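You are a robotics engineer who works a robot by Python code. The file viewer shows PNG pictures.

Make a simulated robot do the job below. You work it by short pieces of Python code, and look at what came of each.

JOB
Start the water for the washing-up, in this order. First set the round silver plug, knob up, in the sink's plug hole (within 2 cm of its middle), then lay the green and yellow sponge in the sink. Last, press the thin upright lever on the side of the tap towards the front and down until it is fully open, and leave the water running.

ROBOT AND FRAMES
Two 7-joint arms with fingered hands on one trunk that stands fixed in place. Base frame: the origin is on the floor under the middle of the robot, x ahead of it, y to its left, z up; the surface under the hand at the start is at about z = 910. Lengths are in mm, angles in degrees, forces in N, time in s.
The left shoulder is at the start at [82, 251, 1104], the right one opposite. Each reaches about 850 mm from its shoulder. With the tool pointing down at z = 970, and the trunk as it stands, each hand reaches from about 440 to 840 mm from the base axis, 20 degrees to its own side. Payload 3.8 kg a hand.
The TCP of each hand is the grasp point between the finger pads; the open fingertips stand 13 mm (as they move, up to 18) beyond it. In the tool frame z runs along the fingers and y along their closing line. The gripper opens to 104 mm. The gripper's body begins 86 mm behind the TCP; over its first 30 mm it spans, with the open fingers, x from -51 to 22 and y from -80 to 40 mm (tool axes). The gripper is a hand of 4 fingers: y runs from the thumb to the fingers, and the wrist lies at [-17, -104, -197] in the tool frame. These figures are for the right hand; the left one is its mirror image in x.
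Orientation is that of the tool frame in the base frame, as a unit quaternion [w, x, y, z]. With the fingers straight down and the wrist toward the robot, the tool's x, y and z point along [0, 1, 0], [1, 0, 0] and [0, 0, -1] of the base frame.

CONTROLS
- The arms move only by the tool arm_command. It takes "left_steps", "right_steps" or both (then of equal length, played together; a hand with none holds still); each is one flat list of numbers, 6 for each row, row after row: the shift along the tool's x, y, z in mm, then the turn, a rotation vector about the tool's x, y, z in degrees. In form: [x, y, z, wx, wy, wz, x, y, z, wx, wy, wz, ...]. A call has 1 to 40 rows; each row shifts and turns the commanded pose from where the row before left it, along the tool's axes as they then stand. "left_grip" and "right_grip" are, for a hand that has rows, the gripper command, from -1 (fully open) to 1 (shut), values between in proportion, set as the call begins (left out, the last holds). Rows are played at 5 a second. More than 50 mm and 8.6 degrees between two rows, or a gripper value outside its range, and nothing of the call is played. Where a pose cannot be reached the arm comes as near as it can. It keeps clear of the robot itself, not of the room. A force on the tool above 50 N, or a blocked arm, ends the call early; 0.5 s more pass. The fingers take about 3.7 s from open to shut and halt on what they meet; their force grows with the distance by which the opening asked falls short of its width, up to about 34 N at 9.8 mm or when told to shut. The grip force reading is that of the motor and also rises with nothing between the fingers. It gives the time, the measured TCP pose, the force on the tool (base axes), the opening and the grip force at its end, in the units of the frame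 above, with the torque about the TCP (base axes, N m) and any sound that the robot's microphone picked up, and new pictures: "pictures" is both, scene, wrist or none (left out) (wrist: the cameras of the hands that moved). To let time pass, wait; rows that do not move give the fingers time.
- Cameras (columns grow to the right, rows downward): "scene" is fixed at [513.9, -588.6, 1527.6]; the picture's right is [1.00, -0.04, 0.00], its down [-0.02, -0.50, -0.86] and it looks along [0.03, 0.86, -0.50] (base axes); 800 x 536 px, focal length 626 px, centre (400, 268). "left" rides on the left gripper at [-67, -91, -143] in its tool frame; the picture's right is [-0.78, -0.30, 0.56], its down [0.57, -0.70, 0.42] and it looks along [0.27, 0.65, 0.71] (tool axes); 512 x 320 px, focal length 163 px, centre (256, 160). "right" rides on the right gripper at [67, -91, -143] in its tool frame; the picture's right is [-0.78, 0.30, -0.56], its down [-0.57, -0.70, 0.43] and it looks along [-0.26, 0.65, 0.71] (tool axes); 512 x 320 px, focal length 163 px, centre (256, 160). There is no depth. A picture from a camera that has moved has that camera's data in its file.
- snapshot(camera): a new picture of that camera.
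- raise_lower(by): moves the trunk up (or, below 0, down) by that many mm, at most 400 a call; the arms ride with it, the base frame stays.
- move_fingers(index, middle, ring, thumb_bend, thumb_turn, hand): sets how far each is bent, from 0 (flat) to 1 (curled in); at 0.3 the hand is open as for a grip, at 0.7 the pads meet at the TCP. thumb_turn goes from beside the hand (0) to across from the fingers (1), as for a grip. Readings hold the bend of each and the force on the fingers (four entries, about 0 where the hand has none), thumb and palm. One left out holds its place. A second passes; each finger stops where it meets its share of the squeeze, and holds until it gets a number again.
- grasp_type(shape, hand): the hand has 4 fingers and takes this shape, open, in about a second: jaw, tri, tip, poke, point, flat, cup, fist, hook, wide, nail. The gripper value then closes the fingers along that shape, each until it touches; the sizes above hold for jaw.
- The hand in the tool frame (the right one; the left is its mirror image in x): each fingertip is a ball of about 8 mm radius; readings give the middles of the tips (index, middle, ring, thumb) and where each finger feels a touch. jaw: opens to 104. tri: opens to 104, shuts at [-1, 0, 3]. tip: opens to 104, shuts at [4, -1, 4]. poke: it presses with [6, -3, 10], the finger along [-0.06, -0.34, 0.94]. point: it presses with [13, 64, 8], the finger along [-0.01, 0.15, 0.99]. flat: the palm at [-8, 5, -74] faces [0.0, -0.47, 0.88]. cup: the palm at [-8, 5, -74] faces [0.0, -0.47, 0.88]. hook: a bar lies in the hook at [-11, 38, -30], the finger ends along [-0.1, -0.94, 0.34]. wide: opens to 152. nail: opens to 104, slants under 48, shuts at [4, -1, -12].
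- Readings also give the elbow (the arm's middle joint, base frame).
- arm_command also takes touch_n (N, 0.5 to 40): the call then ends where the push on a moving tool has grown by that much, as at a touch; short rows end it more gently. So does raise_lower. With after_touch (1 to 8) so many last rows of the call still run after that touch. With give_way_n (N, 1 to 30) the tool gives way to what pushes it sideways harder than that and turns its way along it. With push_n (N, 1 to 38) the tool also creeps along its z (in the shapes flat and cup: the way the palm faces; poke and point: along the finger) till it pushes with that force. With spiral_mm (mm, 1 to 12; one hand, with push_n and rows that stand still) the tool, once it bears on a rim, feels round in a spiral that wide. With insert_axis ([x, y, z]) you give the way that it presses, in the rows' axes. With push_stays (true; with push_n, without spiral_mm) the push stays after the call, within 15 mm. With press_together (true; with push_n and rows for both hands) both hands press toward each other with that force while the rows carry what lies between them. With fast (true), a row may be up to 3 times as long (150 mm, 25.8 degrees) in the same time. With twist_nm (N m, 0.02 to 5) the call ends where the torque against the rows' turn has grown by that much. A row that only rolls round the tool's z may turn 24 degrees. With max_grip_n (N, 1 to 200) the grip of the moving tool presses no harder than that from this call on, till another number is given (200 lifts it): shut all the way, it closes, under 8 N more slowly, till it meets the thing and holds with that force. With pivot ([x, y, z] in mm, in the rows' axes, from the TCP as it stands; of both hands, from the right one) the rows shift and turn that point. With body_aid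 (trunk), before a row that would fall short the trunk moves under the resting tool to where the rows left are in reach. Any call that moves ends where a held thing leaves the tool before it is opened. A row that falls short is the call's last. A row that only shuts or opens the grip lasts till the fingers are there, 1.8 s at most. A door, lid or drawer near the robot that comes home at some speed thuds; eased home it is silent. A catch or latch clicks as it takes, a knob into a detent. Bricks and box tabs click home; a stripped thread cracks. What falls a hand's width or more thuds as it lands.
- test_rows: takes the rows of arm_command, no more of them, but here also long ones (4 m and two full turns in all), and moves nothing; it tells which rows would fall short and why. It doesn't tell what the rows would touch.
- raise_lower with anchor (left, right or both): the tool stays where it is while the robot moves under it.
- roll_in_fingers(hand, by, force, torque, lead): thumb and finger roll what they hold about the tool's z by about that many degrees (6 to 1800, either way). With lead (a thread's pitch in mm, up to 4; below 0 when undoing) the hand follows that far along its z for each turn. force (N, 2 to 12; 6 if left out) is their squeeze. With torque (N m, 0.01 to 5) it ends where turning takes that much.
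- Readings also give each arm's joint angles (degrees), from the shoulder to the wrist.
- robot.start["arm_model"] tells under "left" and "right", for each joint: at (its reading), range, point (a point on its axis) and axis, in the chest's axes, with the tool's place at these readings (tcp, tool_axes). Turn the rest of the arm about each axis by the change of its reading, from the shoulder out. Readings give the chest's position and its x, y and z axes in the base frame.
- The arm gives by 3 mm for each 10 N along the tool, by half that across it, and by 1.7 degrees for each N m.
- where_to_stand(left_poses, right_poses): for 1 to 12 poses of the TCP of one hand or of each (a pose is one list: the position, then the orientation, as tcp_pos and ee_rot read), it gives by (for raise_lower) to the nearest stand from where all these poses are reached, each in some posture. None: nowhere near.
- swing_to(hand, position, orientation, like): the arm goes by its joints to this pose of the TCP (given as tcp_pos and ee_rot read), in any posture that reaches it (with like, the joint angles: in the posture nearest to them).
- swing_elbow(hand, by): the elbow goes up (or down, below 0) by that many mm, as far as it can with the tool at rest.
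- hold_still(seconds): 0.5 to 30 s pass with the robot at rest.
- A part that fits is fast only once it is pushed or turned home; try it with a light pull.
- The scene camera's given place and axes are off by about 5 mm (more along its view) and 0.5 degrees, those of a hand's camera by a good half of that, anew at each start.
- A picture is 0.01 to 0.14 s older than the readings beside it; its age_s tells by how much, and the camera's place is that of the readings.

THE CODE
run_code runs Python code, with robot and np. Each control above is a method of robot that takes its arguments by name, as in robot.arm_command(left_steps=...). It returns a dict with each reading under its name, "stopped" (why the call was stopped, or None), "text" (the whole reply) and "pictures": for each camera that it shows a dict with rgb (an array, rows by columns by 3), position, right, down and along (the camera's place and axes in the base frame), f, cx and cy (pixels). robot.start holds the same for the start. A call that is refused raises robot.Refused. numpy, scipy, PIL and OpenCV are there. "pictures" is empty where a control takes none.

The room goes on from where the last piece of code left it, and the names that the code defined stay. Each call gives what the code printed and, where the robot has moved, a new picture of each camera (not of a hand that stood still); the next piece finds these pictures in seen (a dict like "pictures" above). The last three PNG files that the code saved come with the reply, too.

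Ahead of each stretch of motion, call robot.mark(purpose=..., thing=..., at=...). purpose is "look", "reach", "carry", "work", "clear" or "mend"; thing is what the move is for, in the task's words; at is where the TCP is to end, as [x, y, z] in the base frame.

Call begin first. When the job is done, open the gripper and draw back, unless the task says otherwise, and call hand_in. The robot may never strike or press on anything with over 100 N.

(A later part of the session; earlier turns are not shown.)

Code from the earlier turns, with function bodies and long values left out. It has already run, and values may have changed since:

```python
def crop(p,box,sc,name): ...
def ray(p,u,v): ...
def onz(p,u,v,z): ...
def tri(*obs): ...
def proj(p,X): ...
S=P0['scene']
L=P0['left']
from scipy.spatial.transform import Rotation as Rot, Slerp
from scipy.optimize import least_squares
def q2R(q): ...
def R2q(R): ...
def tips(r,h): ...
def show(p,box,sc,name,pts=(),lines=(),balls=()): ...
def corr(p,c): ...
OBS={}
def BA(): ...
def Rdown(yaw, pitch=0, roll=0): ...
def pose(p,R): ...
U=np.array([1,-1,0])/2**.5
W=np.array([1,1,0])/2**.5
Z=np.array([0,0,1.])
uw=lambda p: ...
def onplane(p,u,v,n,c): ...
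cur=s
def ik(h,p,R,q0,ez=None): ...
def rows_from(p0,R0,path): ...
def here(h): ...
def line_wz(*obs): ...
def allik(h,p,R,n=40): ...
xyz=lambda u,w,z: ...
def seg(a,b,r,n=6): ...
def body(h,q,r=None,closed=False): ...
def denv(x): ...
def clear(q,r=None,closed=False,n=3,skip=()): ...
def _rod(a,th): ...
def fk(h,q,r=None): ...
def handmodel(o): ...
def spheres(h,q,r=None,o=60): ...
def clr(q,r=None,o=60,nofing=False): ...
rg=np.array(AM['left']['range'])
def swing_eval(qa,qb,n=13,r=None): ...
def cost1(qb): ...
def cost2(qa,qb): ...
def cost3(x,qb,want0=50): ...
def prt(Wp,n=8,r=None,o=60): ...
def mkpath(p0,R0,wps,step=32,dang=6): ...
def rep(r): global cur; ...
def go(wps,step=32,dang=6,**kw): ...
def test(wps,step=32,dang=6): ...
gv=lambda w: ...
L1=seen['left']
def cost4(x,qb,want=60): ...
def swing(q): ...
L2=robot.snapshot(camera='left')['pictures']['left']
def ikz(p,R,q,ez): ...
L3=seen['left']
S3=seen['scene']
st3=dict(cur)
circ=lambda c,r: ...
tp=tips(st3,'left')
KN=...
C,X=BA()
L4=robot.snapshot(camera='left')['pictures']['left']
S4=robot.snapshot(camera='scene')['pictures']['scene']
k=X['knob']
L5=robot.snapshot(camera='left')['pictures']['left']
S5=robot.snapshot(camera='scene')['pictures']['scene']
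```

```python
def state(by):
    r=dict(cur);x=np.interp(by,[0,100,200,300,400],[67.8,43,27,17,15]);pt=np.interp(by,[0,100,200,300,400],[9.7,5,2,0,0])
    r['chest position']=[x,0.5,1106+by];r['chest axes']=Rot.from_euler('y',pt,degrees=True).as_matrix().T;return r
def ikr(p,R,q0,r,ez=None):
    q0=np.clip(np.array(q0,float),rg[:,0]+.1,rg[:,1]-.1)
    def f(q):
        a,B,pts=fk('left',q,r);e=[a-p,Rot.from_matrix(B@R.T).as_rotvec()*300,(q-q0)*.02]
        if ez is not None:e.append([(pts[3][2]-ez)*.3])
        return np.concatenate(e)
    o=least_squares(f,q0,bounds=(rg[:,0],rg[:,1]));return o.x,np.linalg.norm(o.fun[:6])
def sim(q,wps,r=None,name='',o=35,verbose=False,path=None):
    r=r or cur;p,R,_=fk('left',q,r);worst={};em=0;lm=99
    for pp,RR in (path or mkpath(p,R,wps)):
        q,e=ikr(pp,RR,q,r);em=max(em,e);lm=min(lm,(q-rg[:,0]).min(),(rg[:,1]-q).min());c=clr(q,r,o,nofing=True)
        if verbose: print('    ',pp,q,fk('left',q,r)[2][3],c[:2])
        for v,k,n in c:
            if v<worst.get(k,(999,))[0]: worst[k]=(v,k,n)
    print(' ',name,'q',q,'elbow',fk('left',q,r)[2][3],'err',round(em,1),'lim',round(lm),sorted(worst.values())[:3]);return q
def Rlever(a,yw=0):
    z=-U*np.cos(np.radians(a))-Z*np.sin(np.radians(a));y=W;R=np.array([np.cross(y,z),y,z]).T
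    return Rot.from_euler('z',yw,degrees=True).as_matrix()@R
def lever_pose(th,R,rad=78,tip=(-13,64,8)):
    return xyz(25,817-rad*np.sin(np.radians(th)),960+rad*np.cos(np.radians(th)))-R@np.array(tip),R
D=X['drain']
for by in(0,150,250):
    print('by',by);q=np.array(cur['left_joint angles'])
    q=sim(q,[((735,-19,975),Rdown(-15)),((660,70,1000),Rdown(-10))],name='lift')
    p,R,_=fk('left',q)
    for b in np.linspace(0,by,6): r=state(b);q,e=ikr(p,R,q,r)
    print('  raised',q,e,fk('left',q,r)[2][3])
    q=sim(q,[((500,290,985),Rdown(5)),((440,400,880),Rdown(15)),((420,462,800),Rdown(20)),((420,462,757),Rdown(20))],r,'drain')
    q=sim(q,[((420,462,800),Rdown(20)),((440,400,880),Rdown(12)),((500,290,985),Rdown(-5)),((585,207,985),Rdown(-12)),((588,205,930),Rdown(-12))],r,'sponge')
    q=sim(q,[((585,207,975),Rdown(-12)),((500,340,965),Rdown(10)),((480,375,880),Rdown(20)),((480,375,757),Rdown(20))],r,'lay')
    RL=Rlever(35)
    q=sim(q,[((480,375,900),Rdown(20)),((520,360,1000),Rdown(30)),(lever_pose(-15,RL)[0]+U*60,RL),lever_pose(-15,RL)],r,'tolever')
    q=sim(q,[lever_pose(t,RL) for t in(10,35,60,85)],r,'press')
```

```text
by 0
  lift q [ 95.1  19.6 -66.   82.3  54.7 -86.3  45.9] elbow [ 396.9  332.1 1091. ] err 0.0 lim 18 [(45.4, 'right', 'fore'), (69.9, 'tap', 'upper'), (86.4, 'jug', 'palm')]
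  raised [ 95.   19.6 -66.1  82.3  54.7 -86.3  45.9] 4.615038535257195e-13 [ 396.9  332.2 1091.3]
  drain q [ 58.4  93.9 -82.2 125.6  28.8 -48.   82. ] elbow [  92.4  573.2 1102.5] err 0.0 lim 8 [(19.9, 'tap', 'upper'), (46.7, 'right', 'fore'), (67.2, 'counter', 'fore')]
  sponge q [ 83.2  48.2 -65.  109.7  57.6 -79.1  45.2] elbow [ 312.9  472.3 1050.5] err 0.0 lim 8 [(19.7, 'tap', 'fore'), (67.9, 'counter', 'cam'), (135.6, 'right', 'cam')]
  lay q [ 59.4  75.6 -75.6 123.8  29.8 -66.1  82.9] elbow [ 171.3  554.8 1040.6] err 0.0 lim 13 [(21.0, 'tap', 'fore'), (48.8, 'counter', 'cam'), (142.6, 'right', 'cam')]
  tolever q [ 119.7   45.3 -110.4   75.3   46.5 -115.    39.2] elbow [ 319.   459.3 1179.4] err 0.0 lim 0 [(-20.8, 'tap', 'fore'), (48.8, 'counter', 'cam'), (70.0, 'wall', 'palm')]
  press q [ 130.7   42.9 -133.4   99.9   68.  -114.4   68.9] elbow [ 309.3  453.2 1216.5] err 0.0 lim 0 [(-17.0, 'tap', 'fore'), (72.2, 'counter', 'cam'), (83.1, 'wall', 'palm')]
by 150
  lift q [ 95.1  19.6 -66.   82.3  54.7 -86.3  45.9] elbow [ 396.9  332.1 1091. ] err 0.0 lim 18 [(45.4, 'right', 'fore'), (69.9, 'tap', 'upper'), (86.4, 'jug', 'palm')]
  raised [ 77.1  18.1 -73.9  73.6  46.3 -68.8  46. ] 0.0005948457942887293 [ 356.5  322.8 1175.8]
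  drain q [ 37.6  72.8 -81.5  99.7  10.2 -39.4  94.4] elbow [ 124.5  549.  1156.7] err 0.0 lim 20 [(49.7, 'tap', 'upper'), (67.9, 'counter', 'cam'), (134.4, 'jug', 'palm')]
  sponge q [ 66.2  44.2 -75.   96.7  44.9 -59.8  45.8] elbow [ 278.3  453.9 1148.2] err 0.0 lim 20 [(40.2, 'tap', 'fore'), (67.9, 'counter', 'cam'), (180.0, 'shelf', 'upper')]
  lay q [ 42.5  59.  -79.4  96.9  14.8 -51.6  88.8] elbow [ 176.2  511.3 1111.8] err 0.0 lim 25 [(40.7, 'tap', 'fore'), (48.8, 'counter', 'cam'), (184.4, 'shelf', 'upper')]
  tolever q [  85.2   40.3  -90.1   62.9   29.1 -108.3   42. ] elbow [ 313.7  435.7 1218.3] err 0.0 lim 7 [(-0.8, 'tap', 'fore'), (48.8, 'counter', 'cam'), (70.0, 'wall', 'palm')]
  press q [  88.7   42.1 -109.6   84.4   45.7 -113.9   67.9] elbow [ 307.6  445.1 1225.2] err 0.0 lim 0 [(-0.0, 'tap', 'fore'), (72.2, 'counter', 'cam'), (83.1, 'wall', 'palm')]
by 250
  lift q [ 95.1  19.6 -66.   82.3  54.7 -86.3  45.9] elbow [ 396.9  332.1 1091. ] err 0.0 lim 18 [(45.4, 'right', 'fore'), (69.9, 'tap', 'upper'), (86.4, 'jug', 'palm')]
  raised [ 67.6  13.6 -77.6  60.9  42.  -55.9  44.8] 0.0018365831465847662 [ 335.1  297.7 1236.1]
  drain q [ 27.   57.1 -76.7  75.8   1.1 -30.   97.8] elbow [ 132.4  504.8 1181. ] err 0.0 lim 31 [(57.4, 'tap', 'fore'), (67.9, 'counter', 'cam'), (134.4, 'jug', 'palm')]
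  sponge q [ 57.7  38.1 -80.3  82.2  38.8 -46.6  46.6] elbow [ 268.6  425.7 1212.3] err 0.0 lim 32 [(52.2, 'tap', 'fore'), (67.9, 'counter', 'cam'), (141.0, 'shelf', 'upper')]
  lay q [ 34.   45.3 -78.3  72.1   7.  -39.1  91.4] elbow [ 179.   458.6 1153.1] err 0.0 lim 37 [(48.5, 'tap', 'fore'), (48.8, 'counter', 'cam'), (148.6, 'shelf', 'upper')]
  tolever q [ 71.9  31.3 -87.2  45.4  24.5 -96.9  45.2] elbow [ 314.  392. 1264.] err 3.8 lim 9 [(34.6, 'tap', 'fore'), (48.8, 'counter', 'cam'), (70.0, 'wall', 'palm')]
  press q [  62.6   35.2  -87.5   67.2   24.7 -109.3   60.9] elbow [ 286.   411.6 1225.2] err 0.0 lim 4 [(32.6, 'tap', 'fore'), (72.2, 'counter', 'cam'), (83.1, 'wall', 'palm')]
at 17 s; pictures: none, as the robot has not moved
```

```python
for by,dz in((0,-75),(0,-100),(200,0),(200,-70),(200,-100)):
    print('by',by,dz);q=np.array(cur['left_joint angles'])
    q=sim(q,[((735,-19,975),Rdown(-15)),((660,70,990),Rdown(-10))],name='lift')
    p,R,_=fk('left',q)
    for b in np.linspace(0,by,6): r=state(b);q,e=ikr(p,R,q,r)
    z0=fk('left',q,r)[2][3][2]
    for d in np.linspace(0,dz,6): q,e=ikr(p,R,q,r,z0+d)
    print('  raised',q,e,fk('left',q,r)[2][3])
    q=sim(q,[((500,290,985),Rdown(5)),((440,400,880),Rdown(15)),((420,462,800),Rdown(20)),((420,462,757),Rdown(20))],r,'drain')
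    q=sim(q,[((420,462,800),Rdown(20)),((440,400,880),Rdown(12)),((500,290,985),Rdown(-5)),((585,207,985),Rdown(-12)),((588,205,930),Rdown(-12))],r,'sponge')
    q=sim(q,[((585,207,975),Rdown(-12)),((500,340,965),Rdown(10)),((480,375,880),Rdown(20)),((480,375,757),Rdown(20))],r,'lay')
    RL=Rlever(45,-10)
    q=sim(q,[((480,375,900),Rdown(20)),((520,360,1000),Rdown(30)),(lever_pose(-15,RL)[0]+U*60,RL),lever_pose(-15,RL)],r,'tolever')
    q=sim(q,[lever_pose(t,RL) for t in(10,35,60,85)],r,'press')
```

```text
by 0 -75
  lift q [ 94.1  19.9 -66.4  82.8  54.  -85.6  46.3] elbow [ 396.2  333.6 1085.5] err 0.0 lim 18 [(49.9, 'right', 'fore'), (69.8, 'tap', 'upper'), (86.4, 'jug', 'palm')]
  raised [ 78.7   8.7 -39.8  82.9  31.8 -99.2  31.7] 0.00302213800939127 [ 392.7  279.6 1010.8]
  drain q [-10.8  41.7  20.9 125.6  30.2 -76.6  29.5] elbow [ 28.9 472.4 875.8] err 0.0 lim 0 [(-94.2, 'counter', 'upper'), (51.2, 'right', 'fore'), (57.4, 'tap', 'fore')]
  sponge q [ 60.   31.9 -30.6 109.7  41.3 -98.8  28.5] elbow [317.7 407.2 944.6] err 0.0 lim 4 [(-91.3, 'counter', 'upper'), (52.2, 'tap', 'fore'), (135.6, 'right', 'cam')]
  lay q [ 10.2  47.7  -8.4 123.8  22.  -82.7  48.6] elbow [115.9 485.4 884.6] err 0.0 lim 3 [(-85.4, 'counter', 'upper'), (47.0, 'tap', 'fore'), (142.6, 'right', 'cam')]
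  tolever q [ 108.7   57.4  -86.    88.6   37.4 -113.1   32.4] elbow [ 280.   505.1 1138. ] err 0.0 lim 0 [(-82.5, 'counter', 'upper'), (-38.7, 'tap', 'fore'), (73.2, 'wall', 'palm')]
  press q [ 125.    59.1 -116.6  112.4   54.5 -114.3   62. ] elbow [ 259.7  512.6 1173.1] err 0.0 lim 0 [(-34.4, 'tap', 'fore'), (87.1, 'wall', 'palm'), (105.4, 'counter', 'cam')]
by 0 -100
  lift q [ 94.1  19.9 -66.4  82.8  54.  -85.6  46.3] elbow [ 396.2  333.6 1085.5] err 0.0 lim 18 [(49.9, 'right', 'fore'), (69.8, 'tap', 'upper'), (86.4, 'jug', 'palm')]
  raised [  73.5    1.   -28.2   82.9   19.4 -103.5   22.6] 0.008692945044526503 [385.4 241.5 985.9]
  drain q [-10.8  41.7  20.9 125.6  30.2 -76.6  29.5] elbow [ 28.9 472.4 875.8] err 0.0 lim 0 [(-94.2, 'counter', 'upper'), (51.2, 'right', 'fore'), (57.4, 'tap', 'fore')]
  sponge q [ 60.   31.9 -30.6 109.7  41.3 -98.8  28.5] elbow [317.7 407.2 944.6] err 0.0 lim 4 [(-91.3, 'counter', 'upper'), (52.2, 'tap', 'fore'), (135.6, 'right', 'cam')]
  lay q [ 10.2  47.7  -8.4 123.8  22.  -82.7  48.6] elbow [115.9 485.4 884.6] err 0.0 lim 3 [(-85.4, 'counter', 'upper'), (47.0, 'tap', 'fore'), (142.6, 'right', 'cam')]
  tolever q [ 108.7   57.4  -86.    88.6   37.4 -113.1   32.4] elbow [ 280.   505.1 1138. ] err 0.0 lim 0 [(-82.5, 'counter', 'upper'), (-38.7, 'tap', 'fore'), (73.2, 'wall', 'palm')]
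  press q [ 125.    59.1 -116.6  112.4   54.5 -114.3   62. ] elbow [ 259.7  512.6 1173.1] err 0.0 lim 0 [(-34.4, 'tap', 'fore'), (87.1, 'wall', 'palm'), (105.4, 'counter', 'cam')]
by 200 0
  lift q [ 94.1  19.9 -66.4  82.8  54.  -85.6  46.3] elbow [ 396.2  333.6 1085.5] err 0.0 lim 18 [(49.9, 'right', 'fore'), (69.8, 'tap', 'upper'), (86.4, 'jug', 'palm')]
  raised [ 71.3  15.9 -76.3  67.   43.4 -61.3  45.7] 2.1426863218824837e-11 [ 343.6  310.5 1201.5]
  drain q [ 31.9  65.2 -79.5  88.5   5.7 -35.2  96.4] elbow [ 129.   530.2 1169.5] err 0.0 lim 25 [(57.4, 'tap', 'fore'), (67.9, 'counter', 'cam'), (134.4, 'jug', 'palm')]
  sponge q [ 61.6  41.4 -77.8  89.9  41.6 -53.2  46.2] elbow [ 272.   441.4 1180.7] err 0.0 lim 26 [(49.6, 'tap', 'fore'), (67.9, 'counter', 'cam'), (158.4, 'shelf', 'upper')]
  lay q [ 38.   52.5 -79.2  85.4  11.  -45.8  90.2] elbow [ 177.2  488.  1132.9] err 0.0 lim 30 [(47.2, 'tap', 'fore'), (48.8, 'counter', 'cam'), (164.3, 'shelf', 'upper')]
  tolever q [ 76.4  50.1 -84.3  75.9  28.3 -96.6  46. ] elbow [ 265.3  478.2 1248.5] err 0.0 lim 18 [(-10.8, 'tap', 'fore'), (48.8, 'counter', 'cam'), (73.2, 'wall', 'palm')]
  press q [  67.4   51.7  -86.6   93.8   26.8 -106.2   62.3] elbow [ 247.2  484.4 1215.9] err 0.0 lim 7 [(-7.0, 'tap', 'fore'), (87.1, 'wall', 'palm'), (105.4, 'counter', 'cam')]
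by 200 -70
  lift q [ 94.1  19.9 -66.4  82.8  54.  -85.6  46.3] elbow [ 396.2  333.6 1085.5] err 0.0 lim 18 [(49.9, 'right', 'fore'), (69.8, 'tap', 'upper'), (86.4, 'jug', 'palm')]
  raised [ 55.3   6.8 -43.6  67.   22.  -72.   27.7] 0.003759522554983823 [ 315.4  267.6 1131.5]
  drain q [ -5.   45.8 -16.8  88.5  15.2 -41.1  47.8] elbow [  44.3  474.9 1073.8] err 0.0 lim 25 [(46.2, 'counter', 'fore'), (57.4, 'tap', 'fore'), (134.4, 'jug', 'palm')]
  sponge q [ 37.3  28.6 -37.7  89.9  29.3 -68.1  22.5] elbow [ 231.7  388.6 1082.6] err 0.0 lim 26 [(52.2, 'tap', 'fore'), (54.0, 'counter', 'fore'), (190.8, 'shelf', 'fore')]
  lay q [  8.4  36.1 -26.4  85.4   7.1 -50.5  52. ] elbow [ 100.5  429.1 1043. ] err 0.0 lim 30 [(31.8, 'counter', 'fore'), (53.1, 'tap', 'fore'), (193.5, 'bottle', 'palm')]
  tolever q [  54.1   42.6  -44.5   75.9    2.9 -101.6   28. ] elbow [ 255.1  452.9 1169.6] err 0.0 lim 10 [(-8.7, 'tap', 'fore'), (39.2, 'counter', 'fore'), (73.2, 'wall', 'palm')]
  press q [  40.3   43.5  -45.9   93.8    0.8 -111.4   40.3] elbow [ 214.1  456.3 1124.7] err 0.0 lim 2 [(-4.5, 'tap', 'fore'), (87.1, 'wall', 'palm'), (105.4, 'counter', 'cam')]
by 200 -100
  lift q [ 94.1  19.9 -66.4  82.8  54.  -85.6  46.3] elbow [ 396.2  333.6 1085.5] err 0.0 lim 18 [(49.9, 'right', 'fore'), (69.8, 'tap', 'upper'), (86.4, 'jug', 'palm')]
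  raised [ 47.1  -7.  -17.8  67.1   1.9 -75.6  10.2] 0.054201802066691215 [ 290.   201.7 1102. ]
  drain q [ -4.4  14.8  18.5  88.5  14.7 -50.4   2.2] elbow [ 37.7 341.3 995.9] err 0.0 lim 17 [(6.7, 'counter', 'fore'), (57.4, 'tap', 'fore'), (134.4, 'jug', 'palm')]
  sponge q [ 27.8   8.3 -10.3  90.   13.7 -77.   -0.8] elbow [ 209.8  291.5 1031.7] err 0.0 lim 23 [(13.4, 'counter', 'fore'), (52.3, 'tap', 'fore'), (190.8, 'shelf', 'fore')]
  lay q [  3.6  10.1   7.   85.4   0.6 -52.5  15.6] elbow [ 82.8 310.3 990.7] err 0.0 lim 25 [(1.6, 'counter', 'fore'), (53.2, 'tap', 'fore'), (193.5, 'bottle', 'palm')]
  tolever q [ 43.5  26.7 -13.3  75.9 -24.5 -97.9   8.6] elbow [ 258.4  388.8 1108.2] err 0.0 lim 12 [(8.7, 'counter', 'fore'), (20.0, 'tap', 'fore'), (73.2, 'wall', 'palm')]
  press q [  26.6   24.   -15.    93.8  -28.5 -105.5   15.5] elbow [ 194.2  374.1 1048.2] err 0.0 lim 7 [(24.2, 'tap', 'fore'), (78.2, 'counter', 'upper'), (87.1, 'wall', 'palm')]
at 17 s; pictures: none, as the robot has not moved
```

```python
robot.mark(purpose='carry',thing='round silver plug',at=[420,462,758])
r=go([((738,-21,965),Rdown(-15)),((660,70,990),Rdown(-10))],step=26)
if r['stopped'] is None and r['left_finger forces'][4]>3:
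    r=rep(robot.raise_lower(by=200,anchor='left'))
print(r['right_tcp_pos'],r['chest axes'])
```

```text
t 19.3 stopped None | tcp [658.8  69.4 990.9] z [0.003, -0.003, -1.0] yaw -9.8
  F [-0.1, 0.2, -1.2] w 10.7 grip 11.9 [5.8, 5.4, 0.0, 0.1, 10.8, 0.0] tips [[-8.0, 13.4, 3.8], [11.7, 12.4, 4.5], [29.6, -5.2, -63.9], [0.1, -16.0, 3.5]]
  q [100.6, 21.7, -75.9, 83.5, 60.3, -80.7, 50.7] elbow [391.4, 344.8, 1115.9] chest [67.7, 0.9, 1105.7] [(44.3, 'right', 'fore'), (57.3, 'tap', 'upper'), (68.5, 'counter', 'fing')]
  > left_touch: [[-5.0, 8.9, 4.0], [9.0, 8.1, 3.9], -, [0.2, -9.5, 3.4]]
  > left joints allow a turn about the tool's z of: [90.0, -90.0]
t 22.7 stopped None | tcp [659.6  69.3 990. ] z [-0.002, -0.001, -1.0] yaw -9.8
  F [-0.8, -0.2, -0.6] w 10.7 grip 11.8 [5.7, 5.4, 0.0, 0.0, 10.8, 0.0] tips [[-8.0, 13.4, 3.8], [11.7, 12.4, 4.5], [29.6, -5.2, -63.9], [0.1, -16.0, 3.5]]
  q [77.4, 15.6, -86.1, 65.0, 49.6, -56.9, 49.5] elbow [342.7, 310.1, 1228.7] chest [19.0, 0.6, 1305.1] [(66.5, 'counter', 'fing'), (97.3, 'jug', 'fing'), (113.7, 'tap', 'upper')]
  > left_touch: [[-5.2, 9.4, 3.8], [7.9, 7.3, 3.8], -, [0.1, -8.5, 2.8]]
[431.4, 24.5, 1442.4] [[0.9992, 0.0, -0.0404], [0.0, 1.0, -0.0003], [0.0404, 0.0003, 0.9992]]
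at 23 s; pictures: scene, right, left
```

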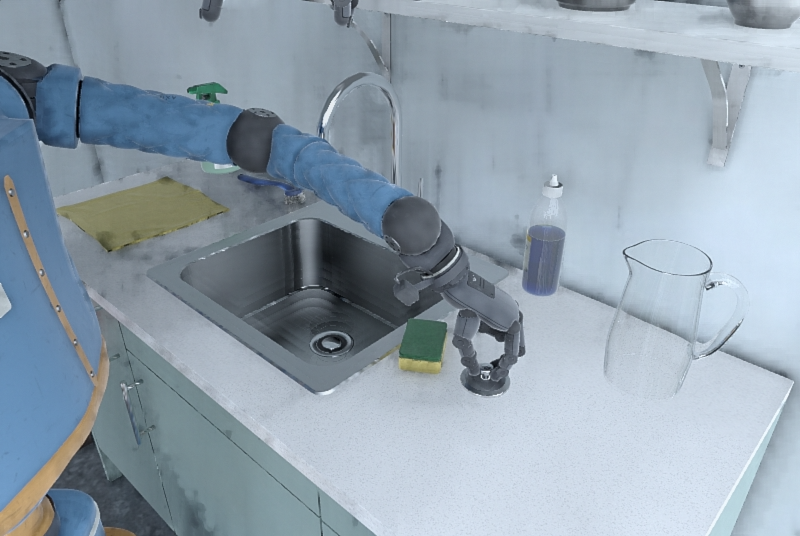

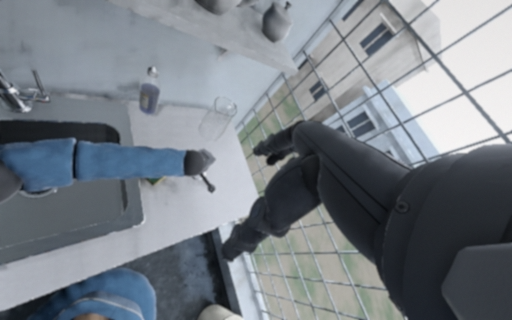

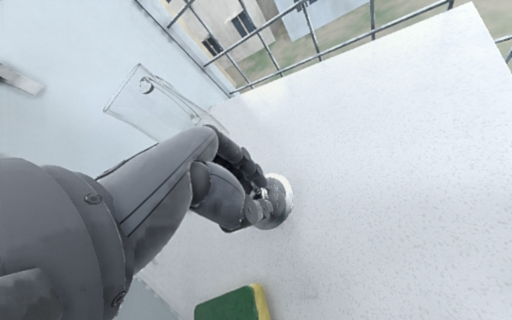

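```python
R6=seen['right'];S6=seen['scene'];L6=seen['left'];st6=dict(cur)
wps=[((500,265,988),Rdown(3)),((432,385,895),Rdown(14)),((419,458,805),Rdown(20))]
sim(np.array(cur['left_joint angles']),wps+[((420,462,757),Rdown(20))],verbose=True);test(wps)
```

```text
[650.1  76.7 991.7] [ 77.2  18.  -86.2  68.9  48.6 -58.   51.5] [ 340.9  321.4 1225.6] [(103.7, 'tap', 'upper'), (134.8, 'counter', 'palm')]
     [633.4  95.1 991.7] [ 76.7  22.7 -86.4  76.2  46.8 -60.   55.2] [ 333.5  347.2 1224.6] [(86.6, 'tap', 'upper'), (134.7, 'counter', 'palm')]
     [611.8 119.5 991.5] [ 75.9  28.5 -86.5  84.6  44.8 -62.2  59.2] [ 321.5  377.7 1224. ] [(72.8, 'tap', 'upper'), (134.6, 'counter', 'palm')]
     [591.2 143.5 991.2] [ 75.2  33.9 -86.5  91.7  43.2 -64.   62.3] [ 307.7  404.9 1224. ] [(68.7, 'tap', 'upper'), (134.3, 'counter', 'palm')]
     [571.6 167.4 990.9] [ 74.4  38.9 -86.6  97.9  41.9 -65.3  64.9] [ 292.4  429.5 1224.8] [(67.1, 'tap', 'fore'), (133.9, 'counter', 'palm')]
     [552.9 190.9 990.4] [ 73.6  43.8 -86.6 103.2  40.9 -66.2  67. ] [ 275.7  451.8 1226.4] [(68.7, 'tap', 'fore'), (133.4, 'counter', 'palm')]
     [535.3 214.3 989.8] [ 72.7  48.6 -86.6 107.9  39.9 -66.6  68.7] [ 258.   472.1 1228.9] [(69.4, 'tap', 'fore'), (132.8, 'counter', 'palm')]
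     [518.7 237.4 989. ] [ 71.9  53.2 -86.6 111.9  39.1 -66.6  70.1] [ 239.2  490.4 1232.1] [(72.7, 'tap', 'fore'), (132.1, 'counter', 'palm')]
     [503.1 260.3 988.2] [ 71.1  57.8 -86.7 115.2  38.5 -66.1  71.1] [ 219.8  506.7 1236.2] [(75.3, 'tap', 'fore'), (131.2, 'counter', 'palm')]
     [488.1 283.  984.1] [ 69.9  62.  -87.  117.9  37.3 -65.3  72.6] [ 200.   520.7 1239.8] [(77.0, 'tap', 'fore'), (128.6, 'counter', 'palm')]
     [472.9 305.6 971.7] [ 67.8  65.9 -87.7 119.5  34.9 -63.5  74.6] [ 180.3  532.  1241.1] [(78.8, 'tap', 'fore'), (123.1, 'counter', 'palm')]
     [458.6 327.9 953.3] [ 65.   69.2 -88.8 119.9  31.5 -60.8  77.1] [ 162.3  540.5 1241.2] [(77.4, 'tap', 'fore'), (118.2, 'counter', 'palm')]
     [446.1 349.8 931.6] [ 62.   71.6 -90.  119.1  27.8 -57.6  80.1] [ 147.7  546.3 1240.3] [(76.5, 'tap', 'fore'), (117.3, 'counter', 'palm')]
     [436.5 371.  909.2] [ 59.1  73.1 -91.1 117.1  24.2 -54.4  83.2] [ 137.2  549.7 1238.6] [(71.1, 'tap', 'fore'), (120.4, 'counter', 'cam')]
     [430.4 391.8 888.5] [ 56.6  73.9 -92.  114.2  21.2 -51.1  86. ] [ 130.5  551.4 1236.3] [(67.0, 'tap', 'fore'), (104.2, 'counter', 'cam')]
     [425.5 415.3 867.1] [ 54.2  74.4 -92.8 110.2  18.5 -47.   88.5] [ 125.3  552.3 1233.6] [(66.1, 'tap', 'fore'), (91.3, 'counter', 'cam')]
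     [421.6 437.9 843.7] [ 51.6  74.  -93.3 105.4  15.7 -42.9  91.6] [ 123.4  551.5 1228.1] [(72.4, 'tap', 'fore'), (81.7, 'counter', 'cam')]
     [419.3 454.1 818.6] [ 48.9  72.3 -93.5 100.1  12.7 -39.8  95.2] [ 126.1  547.9 1217.8] [(74.7, 'counter', 'cam'), (86.1, 'tap', 'fore')]
     [419.  459.8 791.3] [ 46.1  69.2 -93.4  94.7   9.3 -37.6  98.8] [ 132.7  540.8 1202.2] [(68.4, 'counter', 'cam'), (101.3, 'tap', 'fore')]
     [419.5 461.7 768.2] [ 43.9  66.3 -93.1  89.9   6.5 -35.5 101.4] [ 138.4  533.2 1187.6] [(67.3, 'counter', 'cam'), (113.5, 'tap', 'fore')]
     [420. 462. 757.] [ 42.8  64.8 -92.9  87.4   5.2 -34.5 102.6] [ 141.2  528.9 1180. ] [(67.9, 'counter', 'cam'), (119.9, 'tap', 'fore')]
   q [ 42.8  64.8 -92.9  87.4   5.2 -34.5 102.6] elbow [ 141.2  528.9 1180. ] err 0.0 lim 24 [(66.1, 'tap', 'fore'), (67.3, 'counter', 'cam'), (137.1, 'jug', 'palm')]
every row is in reach
left fingertips at the last pose, as now bent (base frame): [[433.0, 454.0, 802.0], [426.0, 472.0, 802.0], [403.0, 484.0, 870.0], [404.0, 452.0, 803.0]]
at 23 s; pictures: scene
```

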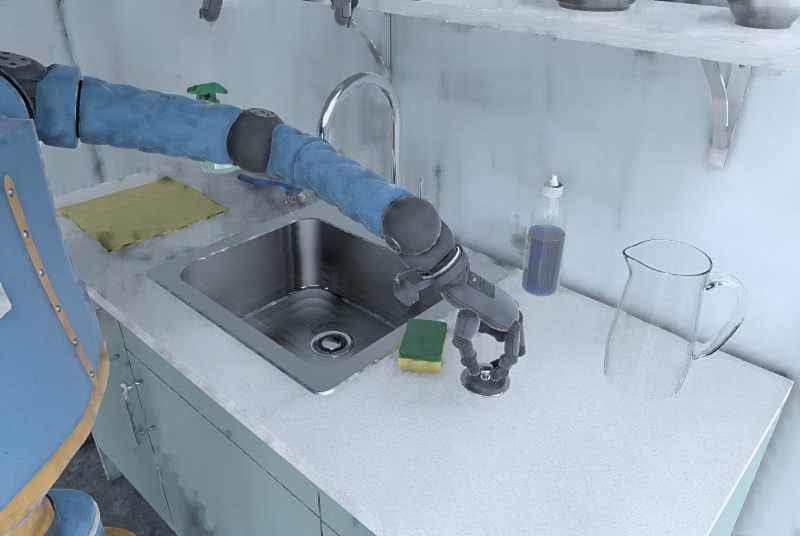

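```python
go(wps,step=32);st7=dict(cur)
L7=robot.snapshot(camera='left')['pictures']['left'];S7=robot.snapshot(camera='scene')['pictures']['scene']
p,R=here('left');pl=p+R@np.array([0.5,0,20]);D=X['drain']
show(corr(L7,C['left']),(230,150,350,260),8,'a.png',lines=[circ(D,45),circ(pl,33.5)],pts=[D])
show(corr(S7,C['scene']),(285,280,385,375),9,'b.png',lines=[circ(D,45),circ(pl,33.5)],pts=[D],balls=[(t,8) for t in tips(cur,'left')])
```

```text
t 26.9 stopped None | tcp [415.5 456.3 804.5] z [-0.001, -0.002, -1.0] yaw 19.8
  F [-0.2, 0.2, -0.5] w 10.7 grip 12.3 [5.7, 5.5, 0.0, 0.1, 10.9, 0.1] tips [[-8.0, 13.4, 3.8], [11.7, 12.4, 4.5], [29.6, -5.2, -63.9], [0.1, -16.0, 3.5]]
  q [47.1, 71.0, -93.1, 98.5, 10.4, -39.8, 97.7] elbow [127.6, 545.2, 1209.3] chest [17.7, 2.1, 1306.2] [(59.1, 'counter', 'fing'), (96.7, 'tap', 'fore'), (188.8, 'wall', 'fing')]
  > left_touch: [[-5.2, 8.7, 3.6], [7.7, 8.0, 3.1], -, [0.4, -7.9, 2.6]]
  > left joints allow a turn about the tool's z of: [340.0, -170.0]
at 27 s; pictures: scene, left, a.png, b.png
```

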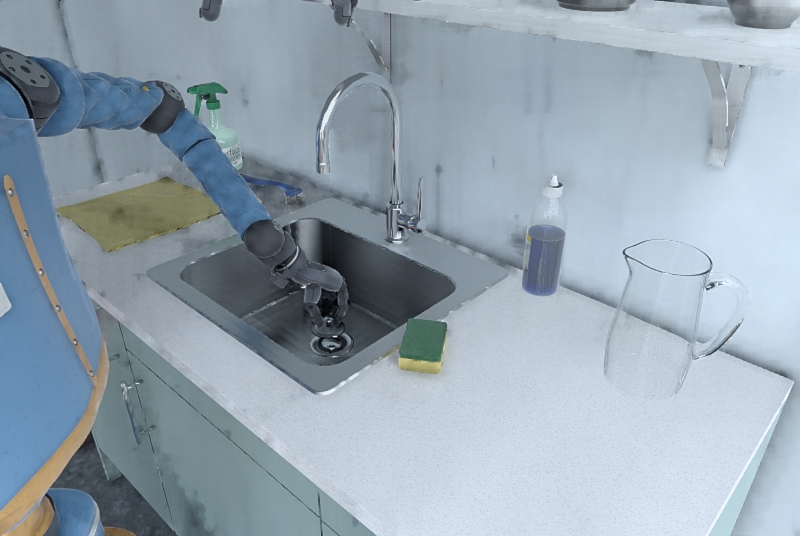

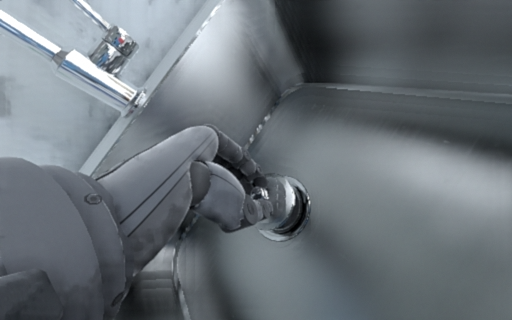

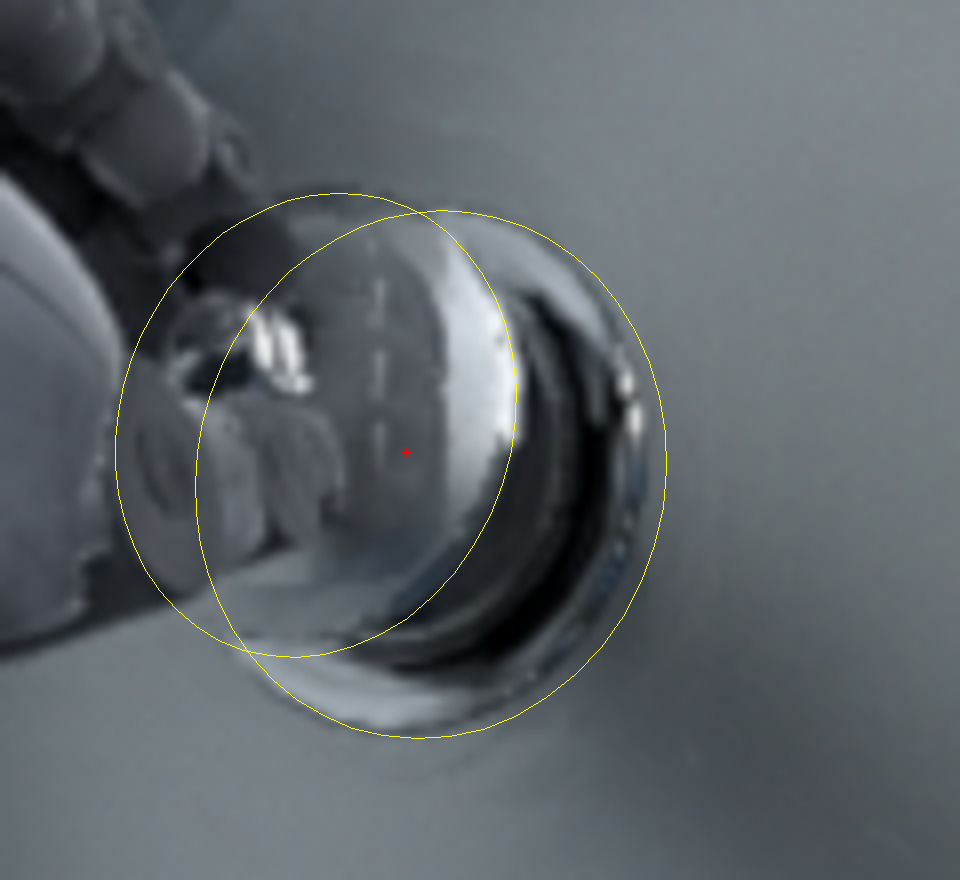

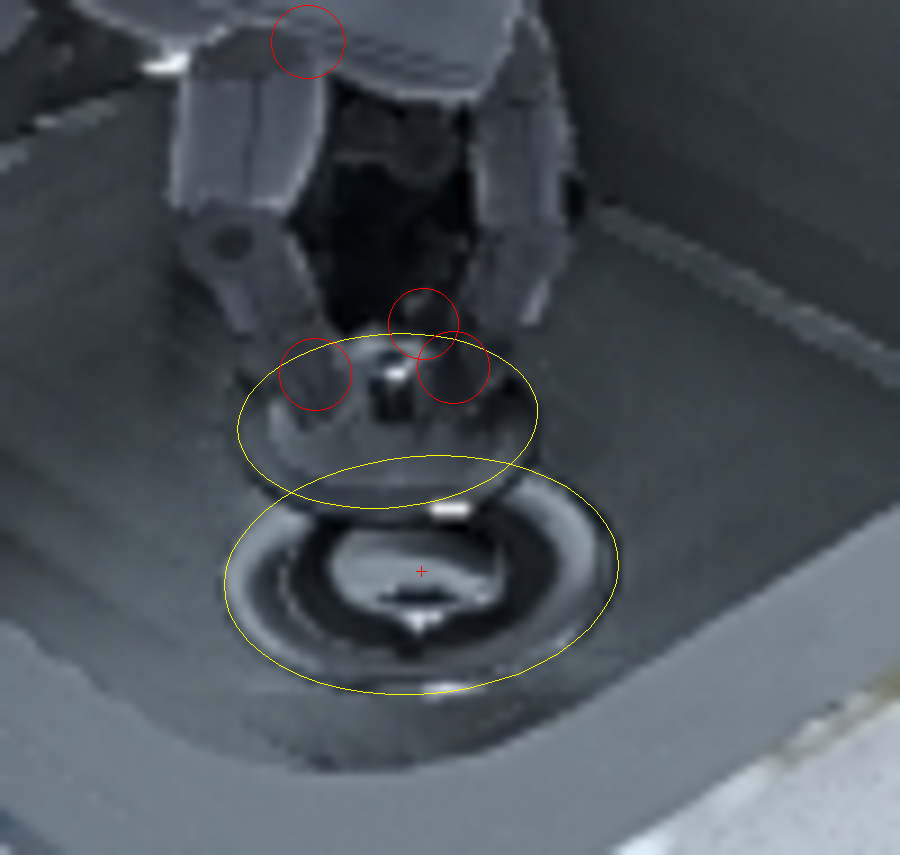

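```python
def fitring(obs,x0):
    def f(x): return [np.linalg.norm(onz(p,u,v,x[2])[:2]-x[:2])-x[3] for p,u,v in obs]
    o=least_squares(f,x0);return o.x,np.abs(o.fun).max()
L7c=corr(L7,C['left']);S7c=corr(S7,C['scene'])
ob=[(L7c,230+u/8,150+v/8) for u,v in[(450,208),(560,255),(640,380),(652,470),(620,590),(520,700),(400,732),(300,710),(240,660)]]+[(S7c,285+u/9,280+v/9) for u,v in[(225,580),(300,675),(420,697),(560,650),(620,565),(570,485),(260,510)]]
Dr,e=fitring(ob,[420,462,738,45]);print(Dr,e)
if np.linalg.norm(Dr[:3]-D)<10:
    tg=np.array([Dr[0],Dr[1]+0.3,Dr[2]+14])
    robot.mark(purpose='carry',thing='round silver plug',at=[float(a) for a in tg+[0,0,6]])
    go([((tg[0],tg[1],782),Rdown(20)),(tg,Rdown(20))],step=5,touch_n=3)
    L8=robot.snapshot(camera='left')['pictures']['left'];S8=robot.snapshot(camera='scene')['pictures']['scene']
    show(corr(L8,C['left']),(215,145,335,255),8,'a.png',lines=[circ(Dr[:3],Dr[3])])
    show(corr(S8,C['scene']),(285,285,385,375),9,'b.png')
```

```text
[420.7 465.  736.1  45.4] 1.533661706991758
t 30.0 stopped stopped in row 13 (left hand): the force on the tool changed by as much as was asked; the commanded pose now lies on the row's line, as far along as the tool got | tcp [422.8 465.1 763.3] z [0.007, -0.0, -1.0] yaw 20.4
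  F [-1.1, -0.8, 0.2] w 10.8 grip 11.5 [6.2, 5.6, 0.0, 0.0, 11.2, 0.0] tips [[-8.0, 13.4, 3.8], [11.7, 12.4, 4.5], [29.6, -5.2, -63.9], [-0.1, -15.4, 2.4]]
  q [42.5, 65.6, -91.5, 88.4, 5.8, -35.0, 101.6] elbow [138.6, 531.6, 1184.8] chest [17.6, 2.0, 1306.2] [(16.9, 'counter', 'fing'), (115.5, 'tap', 'fore'), (178.0, 'wall', 'fing')]
  > left_touch: [[-4.6, 8.4, 3.7], [8.0, 7.6, 4.3], -, [0.4, -10.5, 3.2]]
  > left joints allow a turn about the tool's z of: [110.0, -140.0]
  > stopped in row 13 (left hand): the force on the tool changed by as much as was asked; the commanded pose now lies on the row's line, as far along as the tool got
at 30 s; pictures: scene, left, a.png, b.png
```

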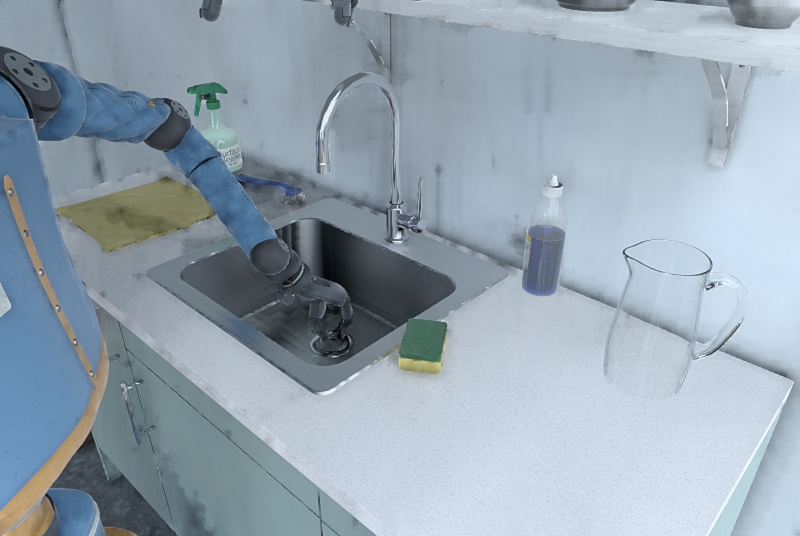

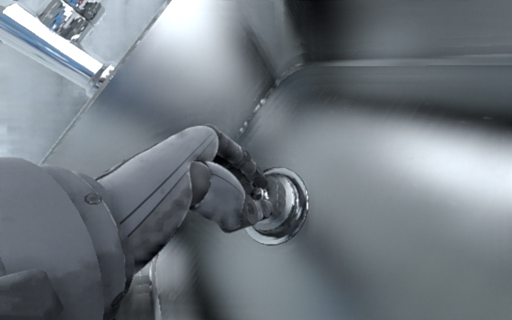

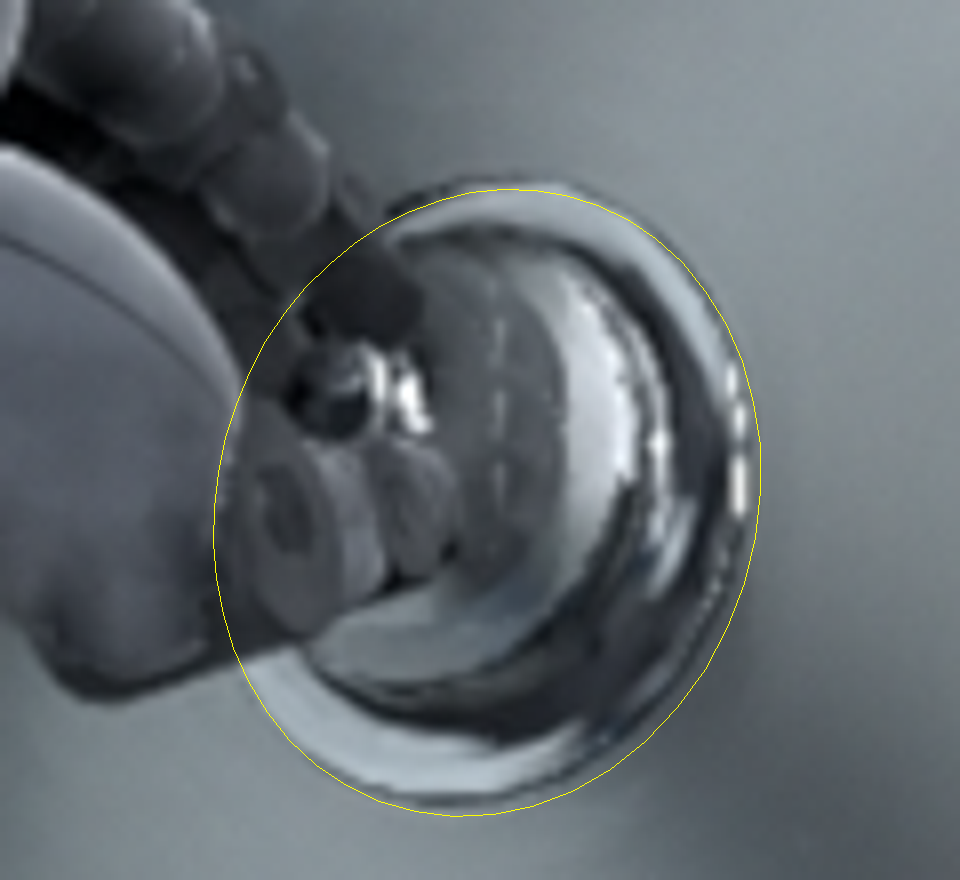

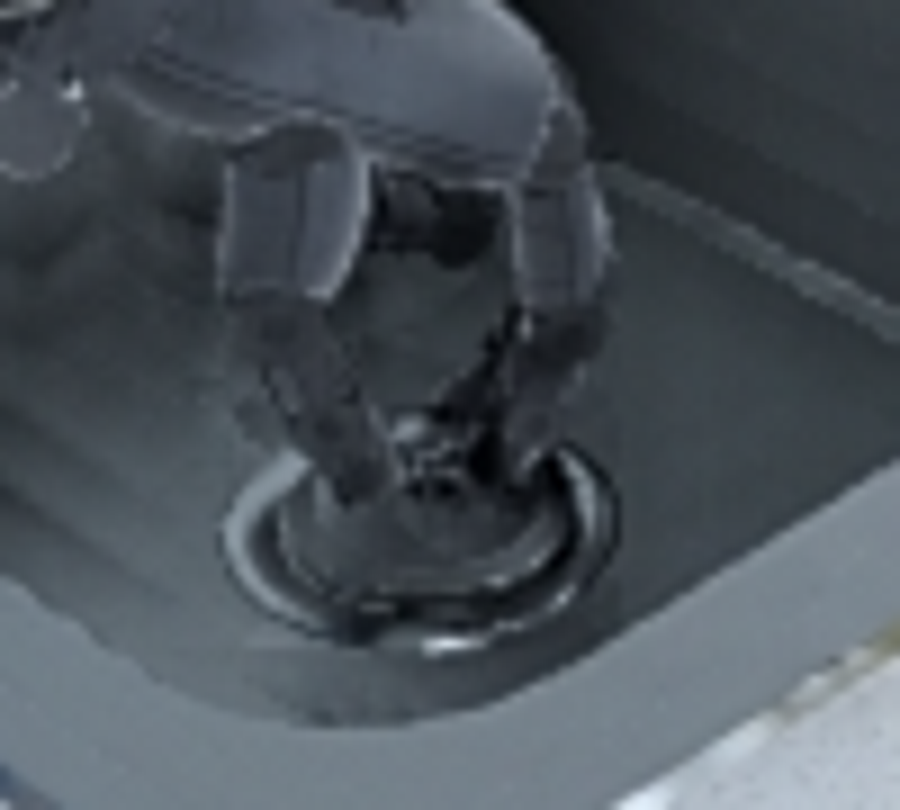

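```python
L8c=corr(L8,C['left'])
ob2=ob+[(L8c,215+u/8,145+v/8) for u,v in[(400,205),(520,180),(640,225),(730,360),(757,480),(720,640),(600,765),(460,805),(330,765),(245,670)]]
Dr,e=fitring(ob2,Dr);print(Dr,e)
for z in(736,739,742):
    for nm,o_ in(('L8',ob2[-10:]),('L7',ob2[:9]),('S',ob2[9:16])):
        o=least_squares(lambda x:[np.linalg.norm(onz(p,u,v,z)[:2]-x[:2])-x[2] for p,u,v in o_],[420,462,45]);print(z,nm,o.x)
    print(z,'L0',onz(corr(L,C['left']),323.5,226.5,z))
p,R=here('left');print('plug',p+R@np.array([0.5,0,22]))
crop(L6,(215,145,335,255),8,'a.png')
```

```text
[421.2 465.  736.3  45.4] 1.8673913493895284
736 L8 [422.2 465.6  45.6]
736 L7 [421.8 465.8  45.8]
736 S [420.  464.8  45.6]
736 L0 [420.  461.7 736. ]
739 L8 [421.1 464.   44.8]
739 L7 [420.9 464.3  45.2]
739 S [420.3 460.8  45.4]
739 L0 [419.4 461.3 739. ]
742 L8 [420.1 462.4  44. ]
742 L7 [419.9 462.9  44.5]
742 S [420.7 456.8  45.3]
742 L0 [418.7 460.8 742. ]
plug [422.8 465.6 741.3]
at 30 s; pictures: a.png
```

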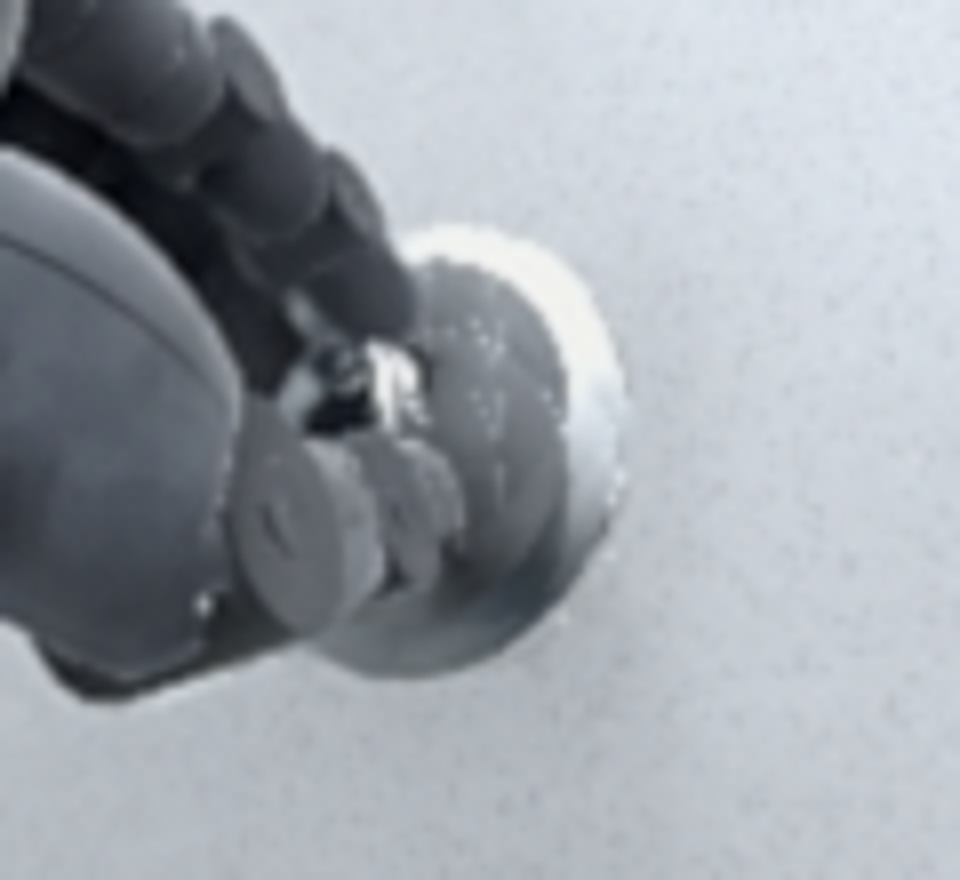

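```python
SP=np.mean([X['sp%d'%i] for i in range(4)],axis=0);print(SP)
wps=[((421,460,805),Rdown(20)),((436,385,895),Rdown(12)),((500,275,985),Rdown(-2)),((580,207,985),Rdown(-12.2))]
q=sim(np.array(cur['left_joint angles']),wps+[((SP[0],SP[1],930),Rdown(-12.2))],o=60)
robot.mark(purpose='clear',thing='round silver plug',at=[421,460,805])
r=rep(robot.arm_command(left_steps=[0]*6*3+[0,0,-1,0,0,0]*2,left_grip=gv(38)))
```

```text
[587.8 204.3 937.7]
   q [ 69.4  40.7 -88.2  87.4  44.8 -48.7  49.9] elbow [ 277.6  438.9 1205.1] err 0.0 lim 25 [(51.9, 'tap', 'fore'), (70.4, 'counter', 'cam'), (145.0, 'shelf', 'upper')]
t 32.3 stopped None | tcp [422.3 466.9 763.9] z [0.007, -0.0, -1.0] yaw 20.4
  F [-0.5, 0.6, 0.5] w 37.1 grip 0.1 [0.1, 0.0, 0.1, 0.0, 0.1, 0.0] tips [[-8.7, 26.5, 3.7], [11.4, 26.4, 4.1], [30.7, -6.9, -54.7], [-0.1, -28.0, 2.8]]
  q [42.5, 65.7, -91.5, 88.3, 5.8, -34.9, 101.6] elbow [138.6, 531.6, 1184.8] chest [17.6, 2.0, 1306.2] [(17.0, 'counter', 'fing'), (115.5, 'tap', 'fore'), (177.0, 'wall', 'fing')]
  > left joints allow a turn about the tool's z of: [110.0, -150.0]
at 32 s; pictures: scene, left
```

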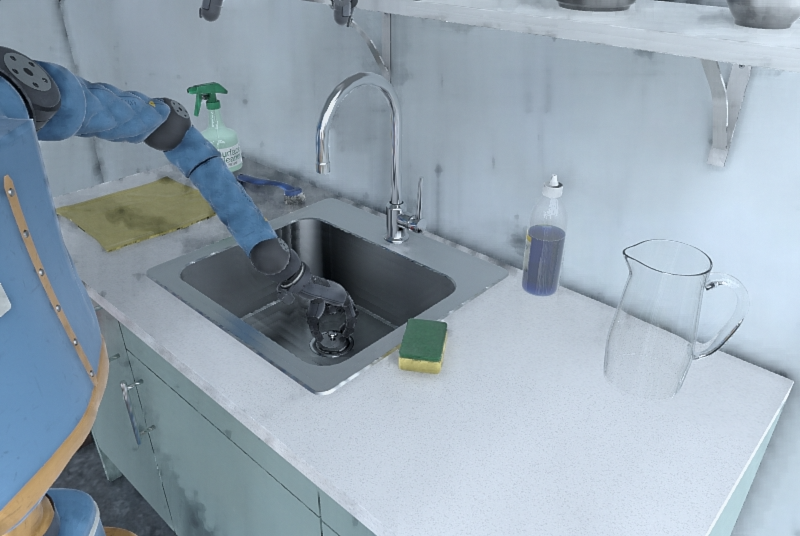

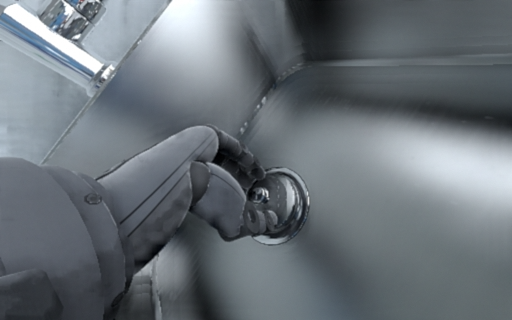

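```python
L9=seen['left'];crop(L9,(215,145,335,255),8,'c.png')
robot.mark(purpose='reach',thing='green and yellow sponge',at=[float(SP[0]),float(SP[1]),930])
go(wps,step=34,left_grip=gv(90))
L10=robot.snapshot(camera='left')['pictures']['left'];S10=robot.snapshot(camera='scene')['pictures']['scene']
top=[X['sp%d'%i] for i in(0,1,2,3,0)]
show(corr(L10,C['left']),(210,130,350,280),6,'a.png',lines=[top])
show(corr(S10,C['scene']),(290,270,490,390),5,'b.png',lines=[top],balls=[(t,8) for t in tips(cur,'left')])
```

```text
t 35.9 stopped None | tcp [581.  206.7 982.3] z [-0.004, 0.002, -1.0] yaw -12.2
  F [-0.1, 0.7, -0.1] w 91.4 grip 0.1 [0.0, 0.0, 0.0, 0.0, 0.0, 0.0] tips [[-12.2, 53.5, 4.0], [11.9, 53.7, 3.9], [30.7, -6.9, -54.7], [0.0, -53.3, 3.1]]
  q [73.8, 44.2, -86.2, 94.9, 48.6, -55.1, 49.4] elbow [274.2, 456.7, 1230.6] chest [17.6, 2.0, 1306.1] [(53.7, 'tap', 'fore'), (59.7, 'counter', 'fing'), (150.2, 'shelf', 'upper')]
  > left joints allow a turn about the tool's z of: [100.0, -130.0]
at 36 s; pictures: scene, left, c.png, a.png, b.png
```

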